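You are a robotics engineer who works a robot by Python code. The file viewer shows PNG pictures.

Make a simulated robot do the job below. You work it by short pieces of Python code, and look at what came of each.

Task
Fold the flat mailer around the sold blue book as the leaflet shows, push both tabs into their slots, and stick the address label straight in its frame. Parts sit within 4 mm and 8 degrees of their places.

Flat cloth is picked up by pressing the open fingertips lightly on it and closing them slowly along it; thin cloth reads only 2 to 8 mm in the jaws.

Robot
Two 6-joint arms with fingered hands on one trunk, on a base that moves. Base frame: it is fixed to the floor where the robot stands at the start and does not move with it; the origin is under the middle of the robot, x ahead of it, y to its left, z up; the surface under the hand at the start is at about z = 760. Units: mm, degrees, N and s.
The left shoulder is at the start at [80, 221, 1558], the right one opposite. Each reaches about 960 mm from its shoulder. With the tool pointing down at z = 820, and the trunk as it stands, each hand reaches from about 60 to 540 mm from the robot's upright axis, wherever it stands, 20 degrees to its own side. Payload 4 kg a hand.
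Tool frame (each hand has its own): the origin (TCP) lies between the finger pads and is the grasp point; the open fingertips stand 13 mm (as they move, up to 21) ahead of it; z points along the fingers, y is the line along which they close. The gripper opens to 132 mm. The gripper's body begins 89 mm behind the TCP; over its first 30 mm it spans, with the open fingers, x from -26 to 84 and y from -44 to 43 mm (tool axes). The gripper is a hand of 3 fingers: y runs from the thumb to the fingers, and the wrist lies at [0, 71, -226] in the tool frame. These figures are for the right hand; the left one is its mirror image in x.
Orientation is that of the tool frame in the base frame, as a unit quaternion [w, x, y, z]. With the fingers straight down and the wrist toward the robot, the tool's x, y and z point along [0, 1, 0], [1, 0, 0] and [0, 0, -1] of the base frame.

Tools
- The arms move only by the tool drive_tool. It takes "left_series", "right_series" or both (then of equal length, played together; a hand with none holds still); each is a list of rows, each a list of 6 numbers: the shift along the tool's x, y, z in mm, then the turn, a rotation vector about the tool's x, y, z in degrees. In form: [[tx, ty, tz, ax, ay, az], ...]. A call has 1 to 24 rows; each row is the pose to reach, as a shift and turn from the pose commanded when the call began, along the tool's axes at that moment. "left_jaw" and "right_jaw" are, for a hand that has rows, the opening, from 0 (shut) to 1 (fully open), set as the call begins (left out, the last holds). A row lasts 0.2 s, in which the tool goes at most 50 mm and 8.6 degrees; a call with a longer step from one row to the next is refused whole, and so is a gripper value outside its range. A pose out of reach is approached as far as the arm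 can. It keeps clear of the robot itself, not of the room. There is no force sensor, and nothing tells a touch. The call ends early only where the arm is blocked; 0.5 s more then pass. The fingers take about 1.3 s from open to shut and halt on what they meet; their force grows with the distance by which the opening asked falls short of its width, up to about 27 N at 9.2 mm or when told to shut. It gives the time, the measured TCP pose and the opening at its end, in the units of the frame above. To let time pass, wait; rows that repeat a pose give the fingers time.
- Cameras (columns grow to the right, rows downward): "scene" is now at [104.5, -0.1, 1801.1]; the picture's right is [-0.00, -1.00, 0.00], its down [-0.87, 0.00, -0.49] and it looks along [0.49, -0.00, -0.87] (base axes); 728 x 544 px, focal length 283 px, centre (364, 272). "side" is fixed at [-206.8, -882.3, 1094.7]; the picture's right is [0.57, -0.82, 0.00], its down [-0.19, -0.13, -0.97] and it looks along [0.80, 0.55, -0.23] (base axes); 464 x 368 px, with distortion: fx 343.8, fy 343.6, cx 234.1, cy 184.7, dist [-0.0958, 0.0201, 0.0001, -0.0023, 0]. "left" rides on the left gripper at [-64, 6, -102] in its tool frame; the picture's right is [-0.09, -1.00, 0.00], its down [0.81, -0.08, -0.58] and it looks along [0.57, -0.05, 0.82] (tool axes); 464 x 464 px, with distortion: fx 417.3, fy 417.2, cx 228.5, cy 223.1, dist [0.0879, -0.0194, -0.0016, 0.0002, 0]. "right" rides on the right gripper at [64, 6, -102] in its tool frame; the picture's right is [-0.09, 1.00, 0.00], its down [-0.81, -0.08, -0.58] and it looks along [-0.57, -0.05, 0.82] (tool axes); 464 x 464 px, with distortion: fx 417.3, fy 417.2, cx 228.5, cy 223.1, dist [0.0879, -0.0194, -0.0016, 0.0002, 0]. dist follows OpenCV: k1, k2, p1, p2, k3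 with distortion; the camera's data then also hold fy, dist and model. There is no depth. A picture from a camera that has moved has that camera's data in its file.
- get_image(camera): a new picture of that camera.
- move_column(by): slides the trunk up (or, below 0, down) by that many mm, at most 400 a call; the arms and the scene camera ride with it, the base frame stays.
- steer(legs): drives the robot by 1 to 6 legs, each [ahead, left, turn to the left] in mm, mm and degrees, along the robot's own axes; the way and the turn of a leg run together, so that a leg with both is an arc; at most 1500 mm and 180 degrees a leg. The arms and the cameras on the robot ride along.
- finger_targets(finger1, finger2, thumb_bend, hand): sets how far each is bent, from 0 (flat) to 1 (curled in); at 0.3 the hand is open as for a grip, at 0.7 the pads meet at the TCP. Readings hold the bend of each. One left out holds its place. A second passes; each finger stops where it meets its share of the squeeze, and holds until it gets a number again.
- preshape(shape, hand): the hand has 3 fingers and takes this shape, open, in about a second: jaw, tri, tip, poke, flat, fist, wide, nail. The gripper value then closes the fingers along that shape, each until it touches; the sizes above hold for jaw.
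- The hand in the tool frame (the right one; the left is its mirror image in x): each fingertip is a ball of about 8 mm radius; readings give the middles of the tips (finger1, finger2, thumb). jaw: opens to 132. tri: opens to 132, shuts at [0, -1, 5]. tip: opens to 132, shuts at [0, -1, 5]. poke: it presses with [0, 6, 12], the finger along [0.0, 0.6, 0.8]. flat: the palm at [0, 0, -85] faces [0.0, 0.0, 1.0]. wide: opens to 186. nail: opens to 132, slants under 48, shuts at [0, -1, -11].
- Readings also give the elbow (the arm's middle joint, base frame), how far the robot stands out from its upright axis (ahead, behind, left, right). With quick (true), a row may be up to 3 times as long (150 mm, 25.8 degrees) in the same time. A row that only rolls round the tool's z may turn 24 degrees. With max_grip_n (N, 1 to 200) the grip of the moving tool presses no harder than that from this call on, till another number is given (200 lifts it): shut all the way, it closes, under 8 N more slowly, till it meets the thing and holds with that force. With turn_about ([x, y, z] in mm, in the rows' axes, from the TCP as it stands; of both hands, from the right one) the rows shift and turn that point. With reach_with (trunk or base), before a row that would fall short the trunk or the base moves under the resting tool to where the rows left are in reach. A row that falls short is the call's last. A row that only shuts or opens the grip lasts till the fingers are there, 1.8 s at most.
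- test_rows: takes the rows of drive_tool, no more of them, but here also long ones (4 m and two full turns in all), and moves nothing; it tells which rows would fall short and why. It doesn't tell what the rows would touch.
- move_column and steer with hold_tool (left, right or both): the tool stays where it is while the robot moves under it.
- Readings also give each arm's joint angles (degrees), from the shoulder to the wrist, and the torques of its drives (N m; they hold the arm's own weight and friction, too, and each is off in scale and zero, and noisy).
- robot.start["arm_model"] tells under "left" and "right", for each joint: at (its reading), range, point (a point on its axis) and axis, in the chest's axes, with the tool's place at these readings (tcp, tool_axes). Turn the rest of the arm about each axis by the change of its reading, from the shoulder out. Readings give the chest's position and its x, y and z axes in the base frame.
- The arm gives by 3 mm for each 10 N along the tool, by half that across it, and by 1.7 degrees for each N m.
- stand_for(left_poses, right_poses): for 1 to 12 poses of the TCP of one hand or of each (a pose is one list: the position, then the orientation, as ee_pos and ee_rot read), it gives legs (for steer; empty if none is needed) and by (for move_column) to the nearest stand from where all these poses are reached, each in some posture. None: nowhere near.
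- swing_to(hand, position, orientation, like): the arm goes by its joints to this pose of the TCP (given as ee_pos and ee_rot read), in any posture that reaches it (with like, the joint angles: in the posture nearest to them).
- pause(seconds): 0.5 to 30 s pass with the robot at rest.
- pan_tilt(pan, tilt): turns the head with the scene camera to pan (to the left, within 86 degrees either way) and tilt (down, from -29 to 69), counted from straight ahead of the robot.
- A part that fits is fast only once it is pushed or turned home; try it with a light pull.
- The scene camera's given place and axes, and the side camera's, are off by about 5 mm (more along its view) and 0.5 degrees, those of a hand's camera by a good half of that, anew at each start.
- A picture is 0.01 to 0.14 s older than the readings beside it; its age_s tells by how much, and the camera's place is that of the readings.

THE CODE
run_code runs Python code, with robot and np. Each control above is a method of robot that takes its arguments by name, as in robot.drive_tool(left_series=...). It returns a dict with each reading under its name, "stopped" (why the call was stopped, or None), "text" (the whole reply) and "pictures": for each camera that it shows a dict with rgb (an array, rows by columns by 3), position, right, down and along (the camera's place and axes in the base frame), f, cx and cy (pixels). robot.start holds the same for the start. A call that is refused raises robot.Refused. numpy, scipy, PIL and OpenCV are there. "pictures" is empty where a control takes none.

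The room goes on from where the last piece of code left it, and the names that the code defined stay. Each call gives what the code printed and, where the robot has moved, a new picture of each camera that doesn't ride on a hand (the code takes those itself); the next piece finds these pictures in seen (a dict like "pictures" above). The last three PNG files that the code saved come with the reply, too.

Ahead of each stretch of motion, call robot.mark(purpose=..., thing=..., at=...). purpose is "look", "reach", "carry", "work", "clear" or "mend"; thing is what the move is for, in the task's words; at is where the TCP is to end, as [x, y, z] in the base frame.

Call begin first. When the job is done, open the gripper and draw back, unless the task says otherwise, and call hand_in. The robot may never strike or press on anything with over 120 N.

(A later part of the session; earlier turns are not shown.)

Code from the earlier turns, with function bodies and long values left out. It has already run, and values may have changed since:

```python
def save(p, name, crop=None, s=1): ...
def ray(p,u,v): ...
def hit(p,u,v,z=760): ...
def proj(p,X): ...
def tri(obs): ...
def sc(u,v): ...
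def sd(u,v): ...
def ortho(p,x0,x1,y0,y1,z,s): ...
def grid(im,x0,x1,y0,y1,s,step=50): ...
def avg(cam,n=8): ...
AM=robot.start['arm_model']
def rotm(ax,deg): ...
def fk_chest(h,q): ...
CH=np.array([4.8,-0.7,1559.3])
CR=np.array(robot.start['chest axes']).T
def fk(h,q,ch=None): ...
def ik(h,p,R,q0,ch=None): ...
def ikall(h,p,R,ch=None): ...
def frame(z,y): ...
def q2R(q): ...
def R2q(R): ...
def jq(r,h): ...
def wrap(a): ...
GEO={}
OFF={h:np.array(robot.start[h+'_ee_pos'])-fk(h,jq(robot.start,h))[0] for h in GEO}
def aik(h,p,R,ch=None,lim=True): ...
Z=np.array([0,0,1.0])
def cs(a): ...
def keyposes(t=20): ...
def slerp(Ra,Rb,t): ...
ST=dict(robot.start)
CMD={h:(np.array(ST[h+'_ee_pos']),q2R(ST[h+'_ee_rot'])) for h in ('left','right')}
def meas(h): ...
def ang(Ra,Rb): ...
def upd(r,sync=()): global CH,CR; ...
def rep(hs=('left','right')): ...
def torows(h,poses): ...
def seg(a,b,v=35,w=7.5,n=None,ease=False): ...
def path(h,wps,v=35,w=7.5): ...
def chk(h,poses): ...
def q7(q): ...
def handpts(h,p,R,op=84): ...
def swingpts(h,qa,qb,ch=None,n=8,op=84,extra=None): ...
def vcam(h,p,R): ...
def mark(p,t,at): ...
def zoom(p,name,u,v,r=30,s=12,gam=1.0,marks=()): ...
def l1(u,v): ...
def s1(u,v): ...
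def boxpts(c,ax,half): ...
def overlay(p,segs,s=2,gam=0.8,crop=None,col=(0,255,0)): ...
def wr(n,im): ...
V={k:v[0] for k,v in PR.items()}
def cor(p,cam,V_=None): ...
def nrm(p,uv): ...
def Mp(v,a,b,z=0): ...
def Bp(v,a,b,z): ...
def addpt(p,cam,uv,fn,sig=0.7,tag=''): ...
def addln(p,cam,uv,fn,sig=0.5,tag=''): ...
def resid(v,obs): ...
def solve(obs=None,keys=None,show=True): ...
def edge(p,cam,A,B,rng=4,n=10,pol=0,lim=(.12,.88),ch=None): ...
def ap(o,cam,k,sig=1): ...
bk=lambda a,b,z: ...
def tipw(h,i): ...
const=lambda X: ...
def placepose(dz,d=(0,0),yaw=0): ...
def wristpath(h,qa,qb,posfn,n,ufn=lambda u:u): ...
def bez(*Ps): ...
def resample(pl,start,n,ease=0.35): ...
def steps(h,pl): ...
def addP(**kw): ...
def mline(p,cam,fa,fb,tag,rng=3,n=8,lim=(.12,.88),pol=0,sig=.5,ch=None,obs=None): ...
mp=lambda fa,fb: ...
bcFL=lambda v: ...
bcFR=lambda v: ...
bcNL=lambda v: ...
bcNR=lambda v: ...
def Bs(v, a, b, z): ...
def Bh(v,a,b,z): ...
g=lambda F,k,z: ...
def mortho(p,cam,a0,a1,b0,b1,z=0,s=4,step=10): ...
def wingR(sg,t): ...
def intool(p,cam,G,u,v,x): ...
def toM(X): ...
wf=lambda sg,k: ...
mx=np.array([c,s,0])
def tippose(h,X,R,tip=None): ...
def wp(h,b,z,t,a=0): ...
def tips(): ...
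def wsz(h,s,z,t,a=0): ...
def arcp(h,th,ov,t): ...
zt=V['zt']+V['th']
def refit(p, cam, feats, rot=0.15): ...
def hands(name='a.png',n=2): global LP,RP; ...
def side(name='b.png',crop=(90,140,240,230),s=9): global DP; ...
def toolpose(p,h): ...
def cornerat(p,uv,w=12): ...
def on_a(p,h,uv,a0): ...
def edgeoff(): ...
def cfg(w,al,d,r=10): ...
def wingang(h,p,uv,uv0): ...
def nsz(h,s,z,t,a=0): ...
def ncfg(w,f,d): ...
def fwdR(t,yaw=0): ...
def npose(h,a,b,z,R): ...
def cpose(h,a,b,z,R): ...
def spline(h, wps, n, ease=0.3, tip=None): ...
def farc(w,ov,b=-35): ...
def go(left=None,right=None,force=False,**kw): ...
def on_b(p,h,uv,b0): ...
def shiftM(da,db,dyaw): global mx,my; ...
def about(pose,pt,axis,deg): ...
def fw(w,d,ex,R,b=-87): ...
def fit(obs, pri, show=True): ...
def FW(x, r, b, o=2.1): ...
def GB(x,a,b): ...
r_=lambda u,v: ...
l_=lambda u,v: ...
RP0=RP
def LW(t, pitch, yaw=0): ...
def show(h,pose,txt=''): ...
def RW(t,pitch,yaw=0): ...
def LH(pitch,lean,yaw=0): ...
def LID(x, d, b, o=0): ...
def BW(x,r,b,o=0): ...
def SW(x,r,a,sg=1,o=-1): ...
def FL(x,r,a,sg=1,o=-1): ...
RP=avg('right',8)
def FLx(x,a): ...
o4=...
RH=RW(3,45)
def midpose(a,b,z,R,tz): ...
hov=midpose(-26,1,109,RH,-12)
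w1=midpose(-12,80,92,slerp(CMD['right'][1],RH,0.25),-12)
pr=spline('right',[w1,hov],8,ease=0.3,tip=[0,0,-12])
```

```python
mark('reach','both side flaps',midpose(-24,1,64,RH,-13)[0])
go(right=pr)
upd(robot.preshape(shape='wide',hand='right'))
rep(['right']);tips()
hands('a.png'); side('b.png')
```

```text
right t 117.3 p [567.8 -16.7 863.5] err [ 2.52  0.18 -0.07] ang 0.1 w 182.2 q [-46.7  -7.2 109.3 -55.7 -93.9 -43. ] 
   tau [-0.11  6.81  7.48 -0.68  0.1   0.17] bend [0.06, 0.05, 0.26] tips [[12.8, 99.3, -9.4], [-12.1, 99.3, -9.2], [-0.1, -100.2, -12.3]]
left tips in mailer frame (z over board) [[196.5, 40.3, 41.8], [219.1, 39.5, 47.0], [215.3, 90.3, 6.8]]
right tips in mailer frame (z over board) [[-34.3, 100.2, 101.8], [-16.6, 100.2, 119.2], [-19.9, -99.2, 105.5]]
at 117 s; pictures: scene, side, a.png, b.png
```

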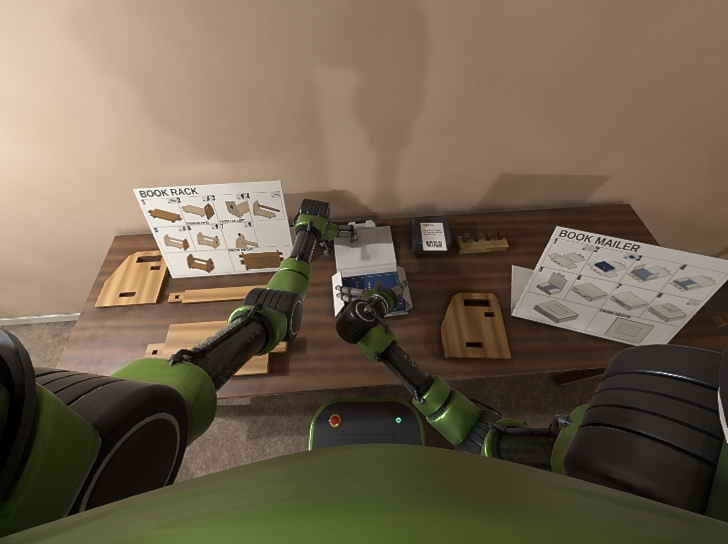

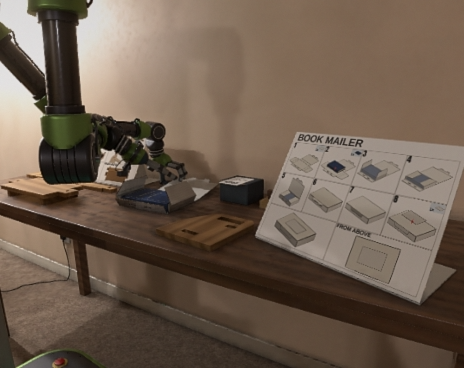

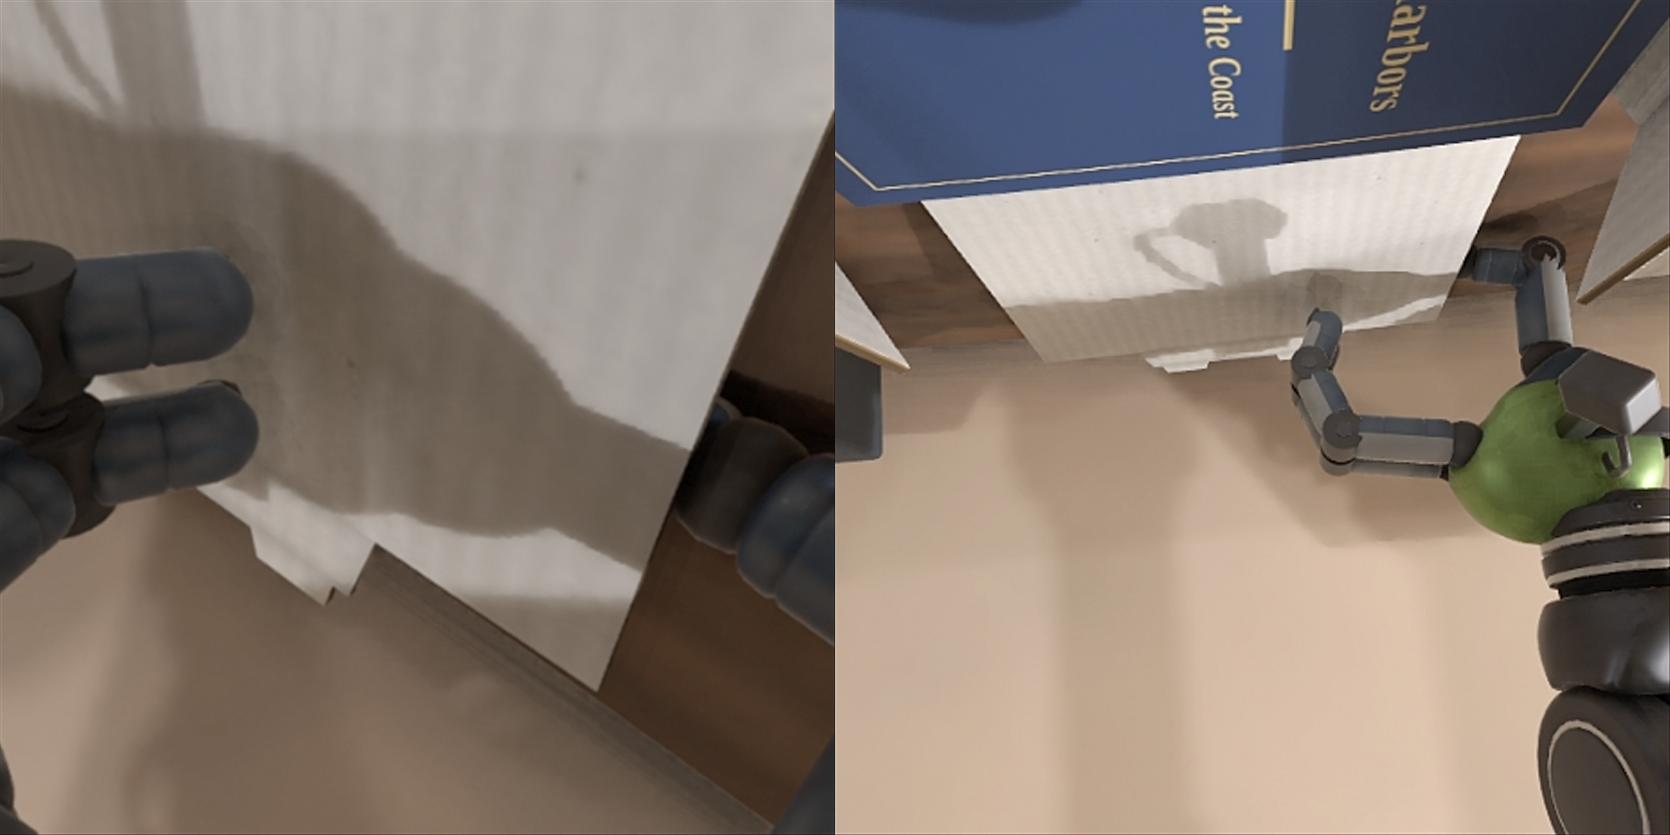

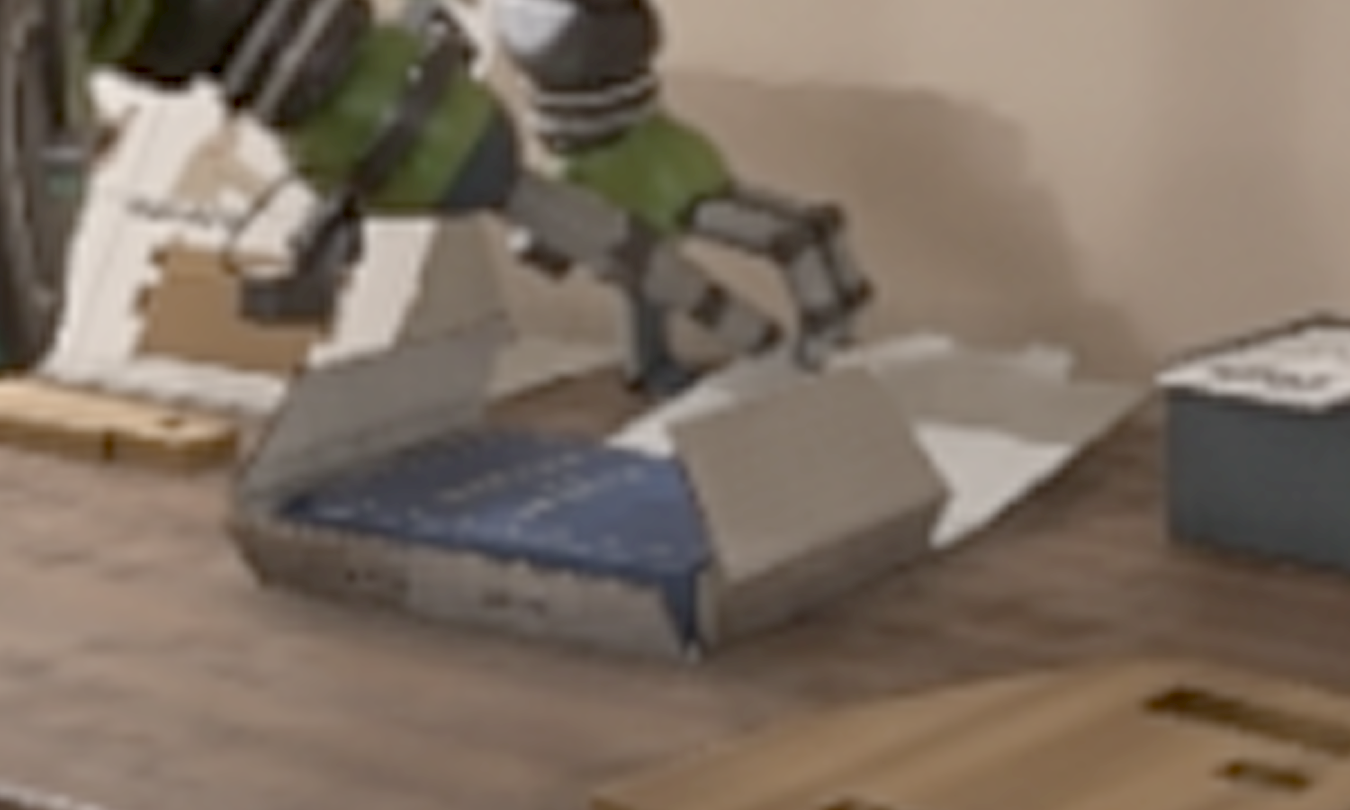

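```python
print('left flap',on_a(RP,'right',r_(1582,302),58.2),'right flap',on_a(RP,'right',r_(906,372),58.2))
print('gold',[toM(hit(cor(RP,'right'),*r_(*g),zt+29.3)).round(1) for g in ((876,190),(1558,113))])
pL,RL=meas('left')
def intool(P_,cam,uv,h,x0):
    p,R=meas(h);o,d=ray(cor(P_,cam),*uv);o=R.T@(o-p);d=R.T@d;t=(x0-o[0])/d[0];return (o+d*t).round(0),round(t)
for nm,uv,x0 in [('ftip',(1322,326),-12),('fj1',(1309,361),-20),('fj2',(1341,429),-20),('fbase',(1464,442),-14),('tj1',(1472,266),-5),('tj2',(1545,254),-9),('tbase',(1543,355),-5),
   ('palmL',(1451,475),0),('palmT',(1540,543),0),('palm2',(1525,388),0),('cam1',(1560,385),-75),('cam2',(1592,350),-75),('cam3',(1662,378),-75),('cam4',(1648,432),-75),('wr1',(1540,560),0),('wr2',(1538,640),0),('wr3',(1540,750),0),('wrc',(1605,765),-40)]:
    print(nm,*intool(RP,'right',r_(*uv),'left',x0))
wr('a.png',overlay(RP,[],5,0.8,crop=(230,110,464,464)))
```

```text
left flap [58.2  90.53 80.09] right flap [ 58.2  -84.61  79.65]
gold [array([ 57.7, -90.3,  29.3]), array([55.9, 91.5, 29.3])]
ftip [-12.  32. -11.] 342
fj1 [-20.  51. -22.] 325
fj2 [-20.  64. -53.] 314
fbase [-14.  30. -91.] 326
tj1 [ -5. -42. -36.] 374
tj2 [ -9. -66. -56.] 381
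tbase [ -5. -28. -87.] 361
palmL [  0.  40. -96.] 336
palmT [   0.   36. -139.] 337
palm2 [  0. -13. -92.] 357
cam1 [ -75.   18. -104.] 276
cam2 [ -75.    0. -103.] 285
cam3 [ -75.   -7. -125.] 289
cam4 [ -75.   12. -133.] 280
wr1 [   0.   42. -143.] 336
wr2 [   0.   67. -162.] 331
wr3 [   0.   97. -185.] 329
wrc [ -40.   93. -192.] 293
at 117 s; pictures: a.png
```

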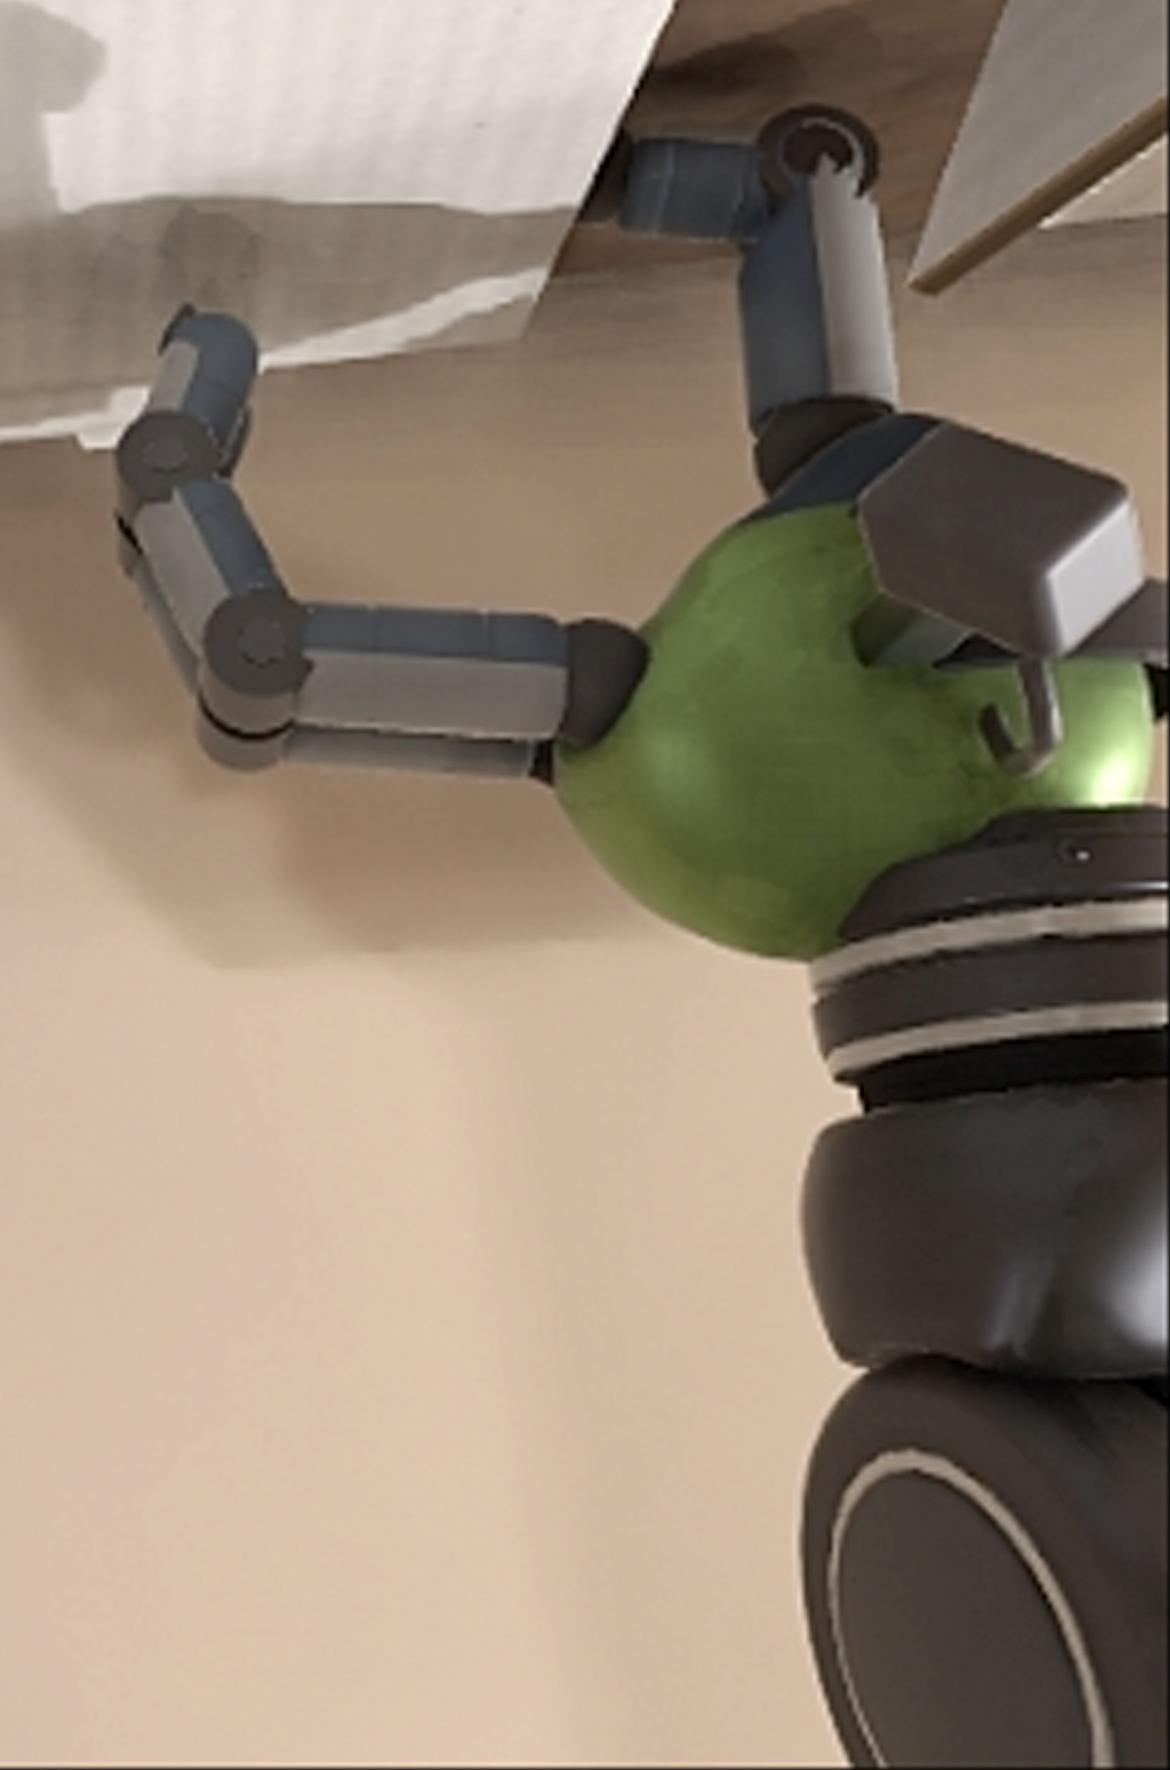

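```python
d1=midpose(-25,3.5,68,RH,-11)
d2=midpose(-24,0,38,RH,7)
p1=spline('right',[midpose(-26,3.5,92,RH,-11),d1],3,ease=0.3,tip=[0,0,-11])
p2=seg(d1,d2,n=4)
chk('right',p1+p2);print(toM(d1[0]),toM(d2[0]))
mark('work','both side flaps',d2[0])
go(right=p1)
go(right=p2,right_jaw=120/186,max_grip_n=20)
rep(['right']);tips()
hands('a.png'); side('b.png')
```

```text
right 7 rows; end q [-47.66  -9.2  101.93 -55.48 -89.4  -34.79] bad []
[-17.23   4.08  60.23] [-28.94  -0.37  42.94]
right t 120.0 p [554.4 -19.2 807. ] err [0.21 1.07 1.01] ang 0.1 w 161.6 q [-47.7  -8.8 101.3 -55.7 -89.3 -34.5] 
   tau [-0.14  4.09  6.01  0.   -0.24 -0.02] bend [0.13, 0.31, 0.31] tips [[11.7, 92.6, -5.1], [-11.9, 73.2, 5.1], [-0.7, -93.9, -7.8]]
left tips in mailer frame (z over board) [[196.4, 40.4, 42.0], [219.0, 39.6, 47.1], [215.1, 90.5, 6.9]]
right tips in mailer frame (z over board) [[-44.0, 92.9, 42.5], [-19.4, 74.1, 51.3], [-30.1, -93.5, 46.7]]
at 121 s; pictures: scene, side, a.png, b.png
```

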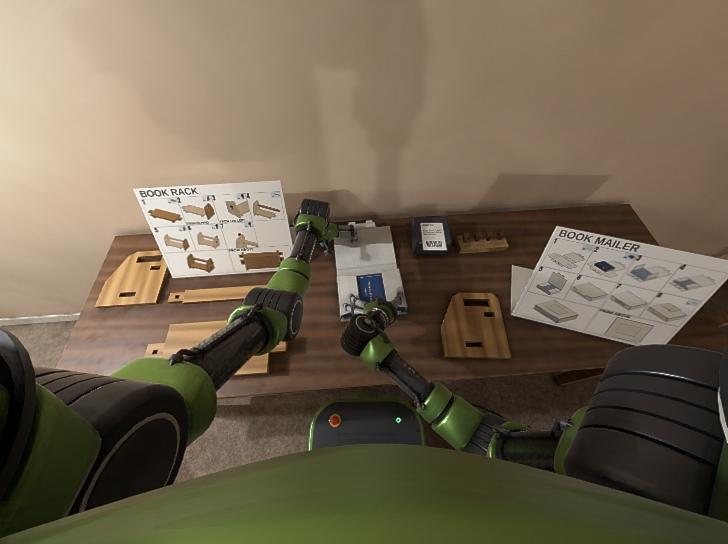

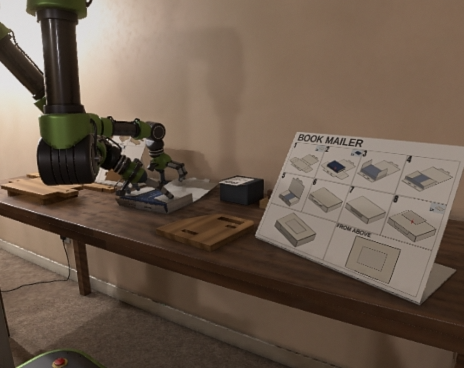

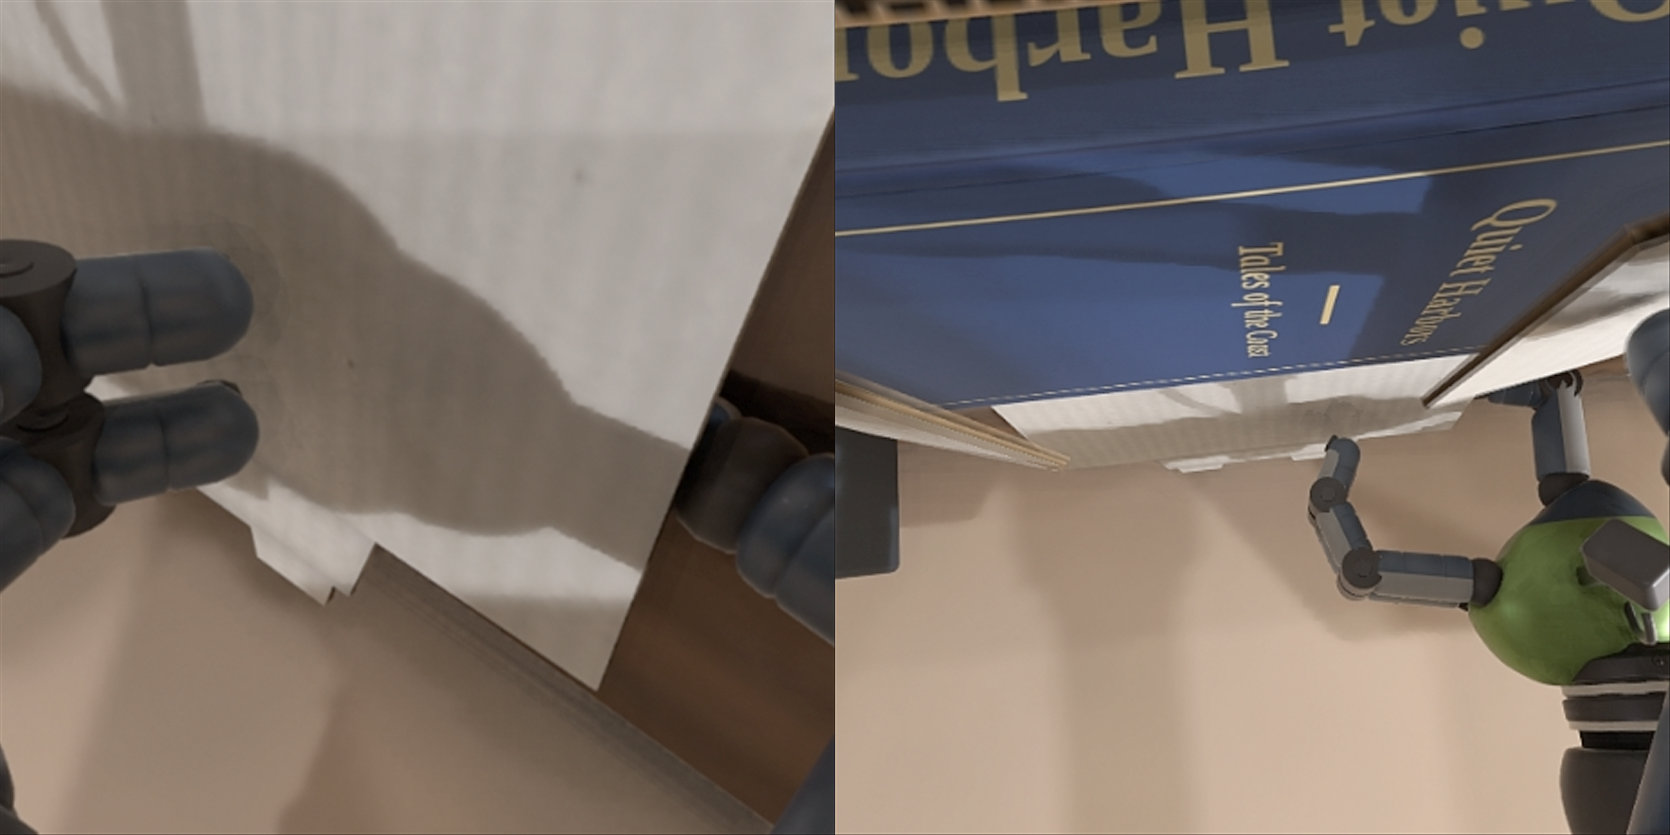

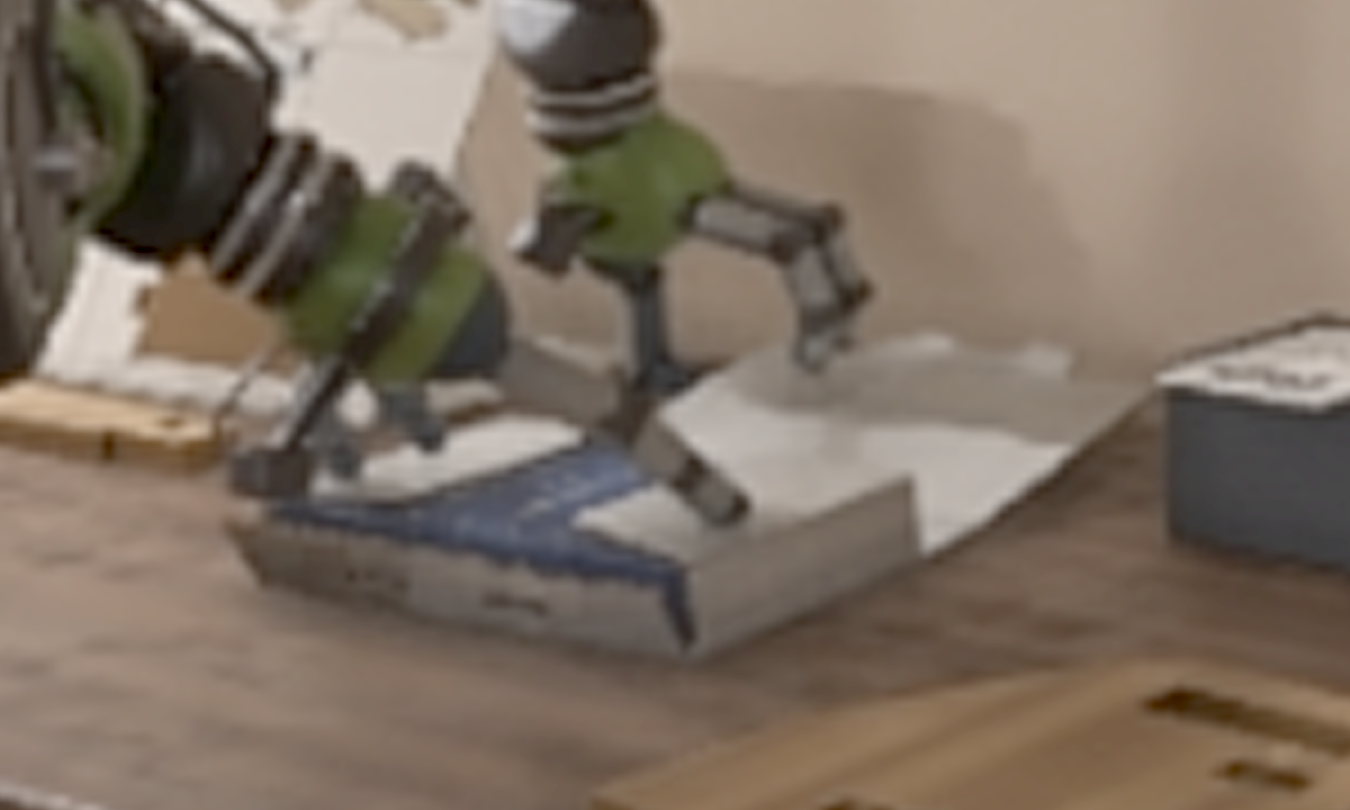

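```python
print('left flap',on_a(RP,'right',r_(1425,405),58.2),on_a(RP,'right',r_(1634,231),-58.2),'right flap',on_a(RP,'right',r_(1068,465),58.2))
print('gold front',[toM(hit(cor(RP,'right'),*r_(*g),zt+29.3)).round(1) for g in ((850,232),(1250,190),(1660,144))])
SP=avg('scene',4)
wr('a.png',overlay(SP,[],10,0.8,crop=(310,215,430,335)))
DP=avg('side',8);wr('b.png',overlay(DP,[],16,0.6,crop=(110,175,200,220)))
rep(['right'])
```

```text
left flap [58.2  46.23 42.48] [-58.2   46.05  41.39] right flap [ 58.2  -51.16  48.79]
gold front [array([-53.8, -47.8,  29.3]), array([-54.8,   2.6,  29.3]), array([-54. ,  53.1,  29.3])]
right t 120.0 p [554.4 -19.2 807. ] err [0.21 1.07 1.01] ang 0.1 w 161.6 q [-47.7  -8.8 101.3 -55.7 -89.3 -34.5] 
   tau [-0.14  4.09  6.01  0.   -0.24 -0.02] bend [0.13, 0.31, 0.31] tips [[11.7, 92.6, -5.1], [-11.9, 73.2, 5.1], [-0.7, -93.9, -7.8]]
at 121 s; pictures: a.png, b.png
```

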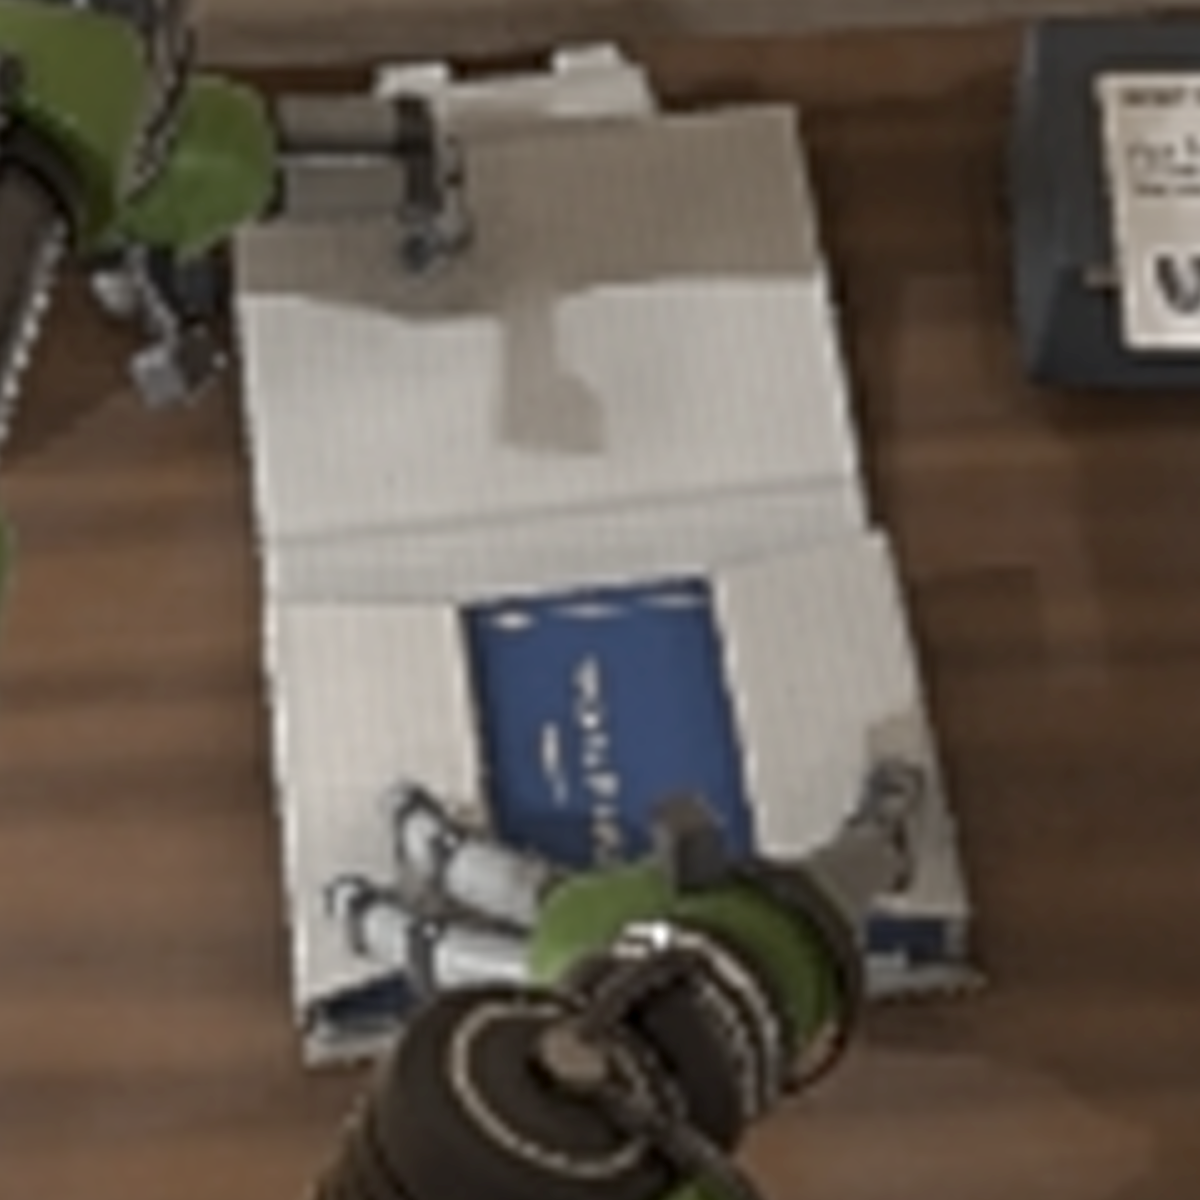

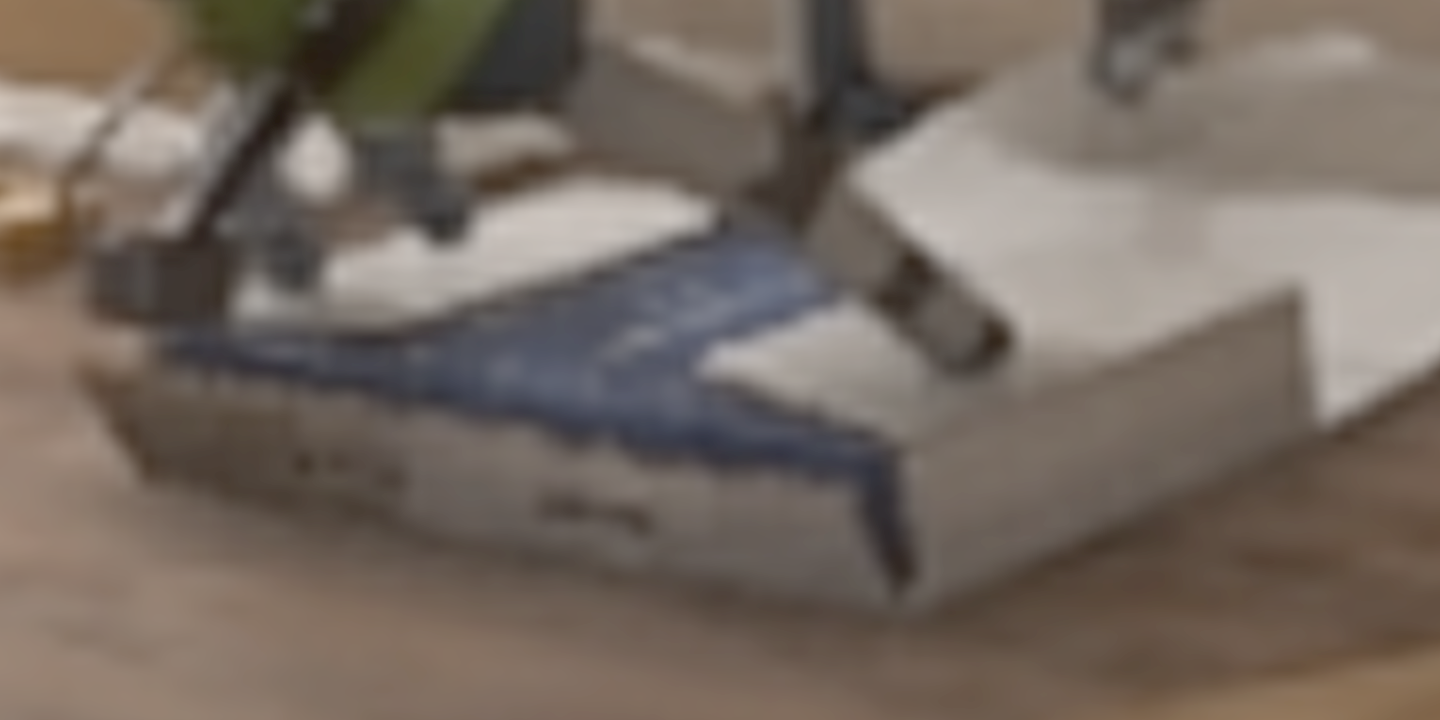

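```python
from scipy.optimize import minimize_scalar,brentq
kk=0.33/23
def crease(th,p):
    # returns moment, new plastic angle (kinematic hardening)
    Hh=kk*0.18/0.82;M=kk*(th-p);f=M-Hh*p
    if abs(f)>0.33: p=p+(abs(f)-0.33)*np.sign(f)/(kk+Hh)
    return kk*(th-p),p
def lidgeo(be,c,r=10):
    K=np.array([72.5+37*np.cos(np.radians(be)),-1+37*np.sin(np.radians(be))]);v=c-K;D=np.linalg.norm(v)
    th=np.degrees(np.arctan2(v[1],v[0]));th=th+360 if th<-90 else th
    th+=np.degrees(np.arcsin(r/D));return th,np.sqrt(D*D-r*r)
def simlid(C,mu,be0=5.5,bmax=91.5,r=10):
    be=be0;p1=p2=0;th,d=lidgeo(be,C[0],r);out=[]
    for c in C:
        def st(b):
            t,dd=lidgeo(b,c,r);M1,_=crease(b,p1);M2,_=crease(t-b,p2);N=max(M2,1e-4)/dd*1e3;ph=np.radians(t-b)
            T=(M1*1e3-N*(dd+37*np.cos(ph)))/(37*max(np.sin(ph),1e-3))
            return t,dd,N,T,dd-d+(r-1)*np.radians(t-th)
        bs=be+np.linspace(-6,8,281);bs=bs[bs<=bmax];S=np.array([st(b) for b in bs])
        g=S[:,3]-mu*S[:,2]*np.tanh(S[:,4]/0.03)
        i=np.argmax(g>0) if (g>0).any() else len(bs)-1
        be=bs[i];th,d,N,T,sl=S[i];_,p1=crease(be,p1);_,p2=crease(th-be,p2);out.append((th,be,th-be,d,N,T))
    return np.array(out)
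from scipy.interpolate import PchipInterpolator as PC
TT=[9,40,80,120,145,165,180]
fb=PC(TT,[5.5,29,56,77,86,89.5,90]);fd=PC(TT,[107,119,129,126,123,121,120])
def thumbc(th,r=10):
    b=float(fb(th));d=float(fd(th));c,s=cs(b);c2,s2=cs(th)
    return np.array([72.5+37*c+d*c2+r*s2,-1+37*s+d*s2-r*c2])
ths=np.linspace(9,180,172);C=np.array([thumbc(t) for t in ths])
for mu in (0.3,0.6,1.0):
    o=simlid(C,mu);print(mu);print(np.c_[C,o][[0,15,31,51,71,91,111,136,156,171]].round(1))
```

```text
0.3
[[216.6   9.4   9.1   5.2   3.8 107.    0.5   0.5]
 [215.5  46.9  24.9  14.3  10.6 113.5   1.3   0.6]
 [202.4  85.8  41.5  24.   17.5 119.5   2.1   0.7]
 [170.9 128.   60.7  40.7  20.  125.9   2.3   0.8]
 [125.4 155.   79.7  57.3  22.4 128.7   2.5   0.8]
 [ 74.4 160.9  99.4  69.6  29.8 127.3   2.7   0.8]
 [ 26.5 149.2 119.4  79.7  39.7 125.    3.    0.8]
 [-19.9 114.7 144.5  89.2  55.3 121.4   3.4   0.5]
 [-41.5  77.  164.8  91.5  73.4 119.8   3.8   0.2]
 [-47.5  46.  180.   91.5  88.5 119.1   4.2   0.1]]
0.6
[[216.6   9.4   9.1   5.2   3.8 107.    0.5   0.5]
 [215.5  46.9  24.9  14.4  10.6 113.5   1.3   0.9]
 [202.4  85.8  41.4  24.3  17.2 119.5   2.1   1.3]
 [170.9 128.   60.6  41.   19.6 125.9   2.2   1.4]
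 [125.4 155.   79.6  57.7  21.9 128.7   2.4   1.5]
 [ 74.4 160.9  98.9  71.6  27.4 126.8   2.7   1.5]
 [ 26.5 149.2 118.9  81.9  37.1 124.2   2.9   1.3]
 [-19.9 114.7 144.1  91.2  53.  120.4   3.4   0.8]
 [-41.5  77.  164.8  91.5  73.4 119.8   3.8   0.2]
 [-47.5  46.  180.   91.5  88.5 119.1   4.2   0.1]]
1.0
[[216.6   9.4   9.1   5.2   3.8 107.    0.5   0.5]
 [215.5  46.9  24.9  14.5  10.4 113.5   1.3   1.4]
 [202.4  85.8  41.3  24.6  16.8 119.5   2.    2. ]
 [170.9 128.   60.5  41.4  19.1 125.8   2.2   2.3]
 [125.4 155.   79.4  58.1  21.3 128.6   2.4   2.4]
 [ 74.4 160.9  98.5  73.1  25.4 126.4   2.7   2.2]
 [ 26.5 149.2 118.5  83.5  35.1 123.6   2.9   1.7]
 [-19.9 114.7 144.1  91.5  52.6 120.3   3.4   0.8]
 [-41.5  77.  164.8  91.5  73.4 119.8   3.8   0.2]
 [-47.5  46.  180.   91.5  88.5 119.1   4.2   0.1]]
at 121 s; pictures: none, as the robot has not moved
```

```python
FING={'nail':[(28,-92),(64,-53),(51,-22),(31,-11.5)],'wide':[(28,-92),(75,-67),(92,-33),(100,-11)],'jaw':[(28,-92),(62,-51),(72,-18),(74,5)],'shut':[(28,-92),(46,-42),(26,-20),(7,-11)]}
THB={'nail':[(-28,-90),(-66,-55),(-45,-31),(-32,-12)],'wide':[(-28,-90),(-74,-66),(-90,-36),(-98,-12)],'jaw':[(-28,-90),(-66,-55),(-74,-20),(-75,4)],'shut':[(-28,-90),(-50,-43),(-25,-24),(-8,-13)]}
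def hmodel(h,pose,f='nail',t='nail',arm=True):
    S=[];sx=1 if h=='right' else -1
    def cap(n,A,B,r,k=4):
        for u in np.linspace(0,1,k): S.append((n,np.array(A,float)*(1-u)+np.array(B,float)*u,r))
    F=FING[f] if isinstance(f,str) else f;T=THB[t] if isinstance(t,str) else t
    for x0 in (-12,12):
        for i in range(3): cap('f%+d.%d'%(x0,i),(x0,*F[i]),(x0,*F[i+1]),(11,10,8.5)[i])
    for i in range(3): cap('t.%d'%i,(0,*T[i]),(0,*T[i+1]),(11,10,8.5)[i])
    cap('palm',(0,-15,-110),(0,15,-110),29,3);cap('flange',(0,15,-150),(0,45,-190),41,3);S.append(('wrist',np.array([0,71,-226.]),58))
    S.append(('cam',np.array([sx*68,5,-116.]),24));cap('brk',(sx*30,5,-140),(sx*60,5,-135),13,2)
    p,R=pose;out=[(n,p+R@c,r) for n,c,r in S]
    if arm:
        s=aik(h,p,R,None,False)
        if s:
            q=s[0];g=GEO[h];m=AM[h];Ra=rotm(m['axis'][0],q[0])@rotm(m['axis'][1],q[1]-m['at'][1])
            E=CH+OFF[h]+CR@(g['S']+Ra@(g['E']-g['S']));W=p+R@np.array([0,71,-226.])
            for u in np.linspace(0.15,1,8): out.append(('arm',W*(1-u)+E*u,45 if u<0.7 else 65))
    return out
def clear(A,B):
    Pa=np.array([a[1] for a in A]);Pb=np.array([b[1] for b in B]);D=np.linalg.norm(Pa[:,None]-Pb[None],axis=2)-np.array([a[2] for a in A])[:,None]-np.array([b[2] for b in B])[None]
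    i,j=np.unravel_index(D.argmin(),D.shape);return round(D[i,j]),A[i][0],B[j][0]
def lidpts(be,ph,la=0,ta=0):
    P=[];x=dict(be=be,ph=ph)
    for d in np.linspace(0,149.5,16):
        for b in np.linspace(-104.4,104.4,22): P.append(LID(x,d,b))
    K=np.array(LID(x,149.5,0));c,s=cs(be+ph+la);c2,s2=cs(be+ph+la+ta)
    for d in (7,14,21.5):
        for b in np.linspace(-1,1,15): P.append(K+[d*c,b*(55-5*d/21.5),d*s])
    for d in (5,10.5):
        for b in (19,25,32,39,45):
            for sg in (1,-1): P.append(K+[21.5*c+d*c2,sg*b,21.5*s+d*s2])
    return [('lid',Mp(V,*p),1) for p in P]
def Lor(th): 
    t=np.interp(th,[9,60,180],[38,41,41]);p=np.interp(th,[9,60,100,145,180],[12,15,15,8,8]);return LW(t,p)
def Lpose(th,dz=0):
    c=thumbc(th);return cpose('left',c[0],np.interp(th,[9,30],[89,86]),c[1]+dz,Lor(th))
d3=(d2[0]-Z*11,rotm(mx,0.8)@RH)
HR=hmodel('right',(d2[0]-Z*4,RH),'wide','wide')
print('elbow check',[a[1] for a in hmodel('right',CMD['right'])][-1],ST['right_elbow'])
for th in (9,30,50,70,90,110,130,140,145,150,160):
    HL=hmodel('left',Lpose(th),'wide');b=min(91,float(fb(th))+3);Lp=lidpts(b,th-b)
    print(th,'hands',clear(HL,HR),'L-lid',clear([a for a in HL if a[0] not in('t.2','t.1')],Lp),'R-lid',clear(HR,Lp),aik('left',*Lpose(th))[0].round(0))
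```

```text
elbow check [ 155.14 -236.61  989.01] [155.1, -234.0, 991.8]
9 hands (75, 'arm', 'wrist') L-lid (27, 't.0', 'lid') R-lid (139, 't.2', 'lid') [ -8.  32.  53.  -5. -74. -74.]
30 hands (71, 'arm', 'wrist') L-lid (24, 't.0', 'lid') R-lid (134, 't.2', 'lid') [ -8.  29.  66.  -4. -83. -75.]
50 hands (67, 'arm', 'wrist') L-lid (24, 't.0', 'lid') R-lid (127, 't.2', 'lid') [ -8.  25.  80.  -3. -91. -75.]
70 hands (64, 'arm', 'wrist') L-lid (23, 't.0', 'lid') R-lid (120, 't.2', 'lid') [ -9.  20.  94.  -3. -99. -75.]
90 hands (60, 'arm', 'wrist') L-lid (22, 'f+12.2', 'lid') R-lid (111, 'f-12.2', 'lid') [ -11.   14.  105.   -4. -105.  -73.]
110 hands (66, 'arm', 'wrist') L-lid (22, 'f-12.2', 'lid') R-lid (89, 'f-12.2', 'lid') [ -13.    8.  113.   -4. -108.  -72.]
130 hands (51, 'cam', 'wrist') L-lid (28, 't.0', 'lid') R-lid (58, 'palm', 'lid') [ -15.    2.  117.   -3. -109.  -70.]
140 hands (36, 'cam', 'wrist') L-lid (28, 't.0', 'lid') R-lid (25, 'palm', 'lid') [ -15.   -0.  117.   -3. -108.  -69.]
145 hands (28, 't.2', 'f-12.1') L-lid (29, 't.0', 'lid') R-lid (9, 'palm', 'lid') [ -16.   -1.  117.   -2. -108.  -68.]
150 hands (18, 't.2', 'f-12.1') L-lid (29, 't.0', 'lid') R-lid (-6, 'palm', 'lid') [ -16.   -2.  117.   -2. -106.  -68.]
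160 hands (-3, 't.2', 'f-12.1') L-lid (29, 't.0', 'lid') R-lid (-10, 'palm', 'lid') [ -17.   -5.  116.   -2. -103.  -67.]
at 121 s; pictures: none, as the robot has not moved
```

```python
mark('work','mailer lid',Lpose(92)[0])
upd(robot.finger_targets(finger1=0.05,finger2=0.05,hand='left'))
print(ST['left_bend'],ST['left_fingertips'])
tt=[12,19,29,41,54,67,79,88,92]
pl=[Lpose(t) for t in tt]
pr=seg(CMD['right'],d3,n=2)
chk('left',pl);print(steps('left',pl))
tp=np.array(ST['left_fingertips'])
if abs(tp[2][1]+32)<4 and tp[0][1]>85:
    go(left=pl,right=pr)
rep();tips()
hands('a.png'); side('b.png',crop=(90,110,240,230),s=8)
```

```text
[0.41, 0.41, 0.48] [[-11.8, 57.4, -0.9], [11.7, 56.8, -0.9], [-0.1, -32.5, -12.5]]
left 9 rows; end q [ -10.99   13.16  106.01   -3.77 -104.73  -73.48] bad []
(np.float64(34.94575254099248), np.float64(1.0814534166248173))
left t 122.1 p [787.3  67.2 780. ] err [-0.77 -1.24 -0.36] ang 0.3 w 75.7 q [ -7.8  32.1  51.8  -5.2 -72.7 -73.5] 
   tau [ 1.57 18.97  6.17  0.34  0.29  0.41] bend [0.41, 0.41, 0.48] tips [[-11.8, 57.4, -0.9], [11.7, 56.8, -0.9], [-0.1, -32.5, -12.5]]
right t 122.1 p [556.1 -17.8 813.2] err [1.91 2.47 7.21] ang 0.5 w 123.5 q [-47.9  -8.8 102.1 -55.7 -89.6 -34.6] 
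   tau [ 1.67 -0.84  0.11  1.53 -0.98 -0.84] bend [0.33, 0.39, 0.31] tips [[12.1, 69.7, 5.0], [-12.1, 57.9, 6.7], [-0.2, -63.8, 7.7]]
left tips in mailer frame (z over board) [[194.4, 12.9, 49.9], [217.4, 13.5, 54.4], [215.0, 90.9, 6.9]]
right tips in mailer frame (z over board) [[-34.2, 71.8, 40.8], [-15.6, 60.0, 56.4], [-18.8, -61.5, 42.4]]
at 122 s; pictures: scene, side, a.png, b.png
```

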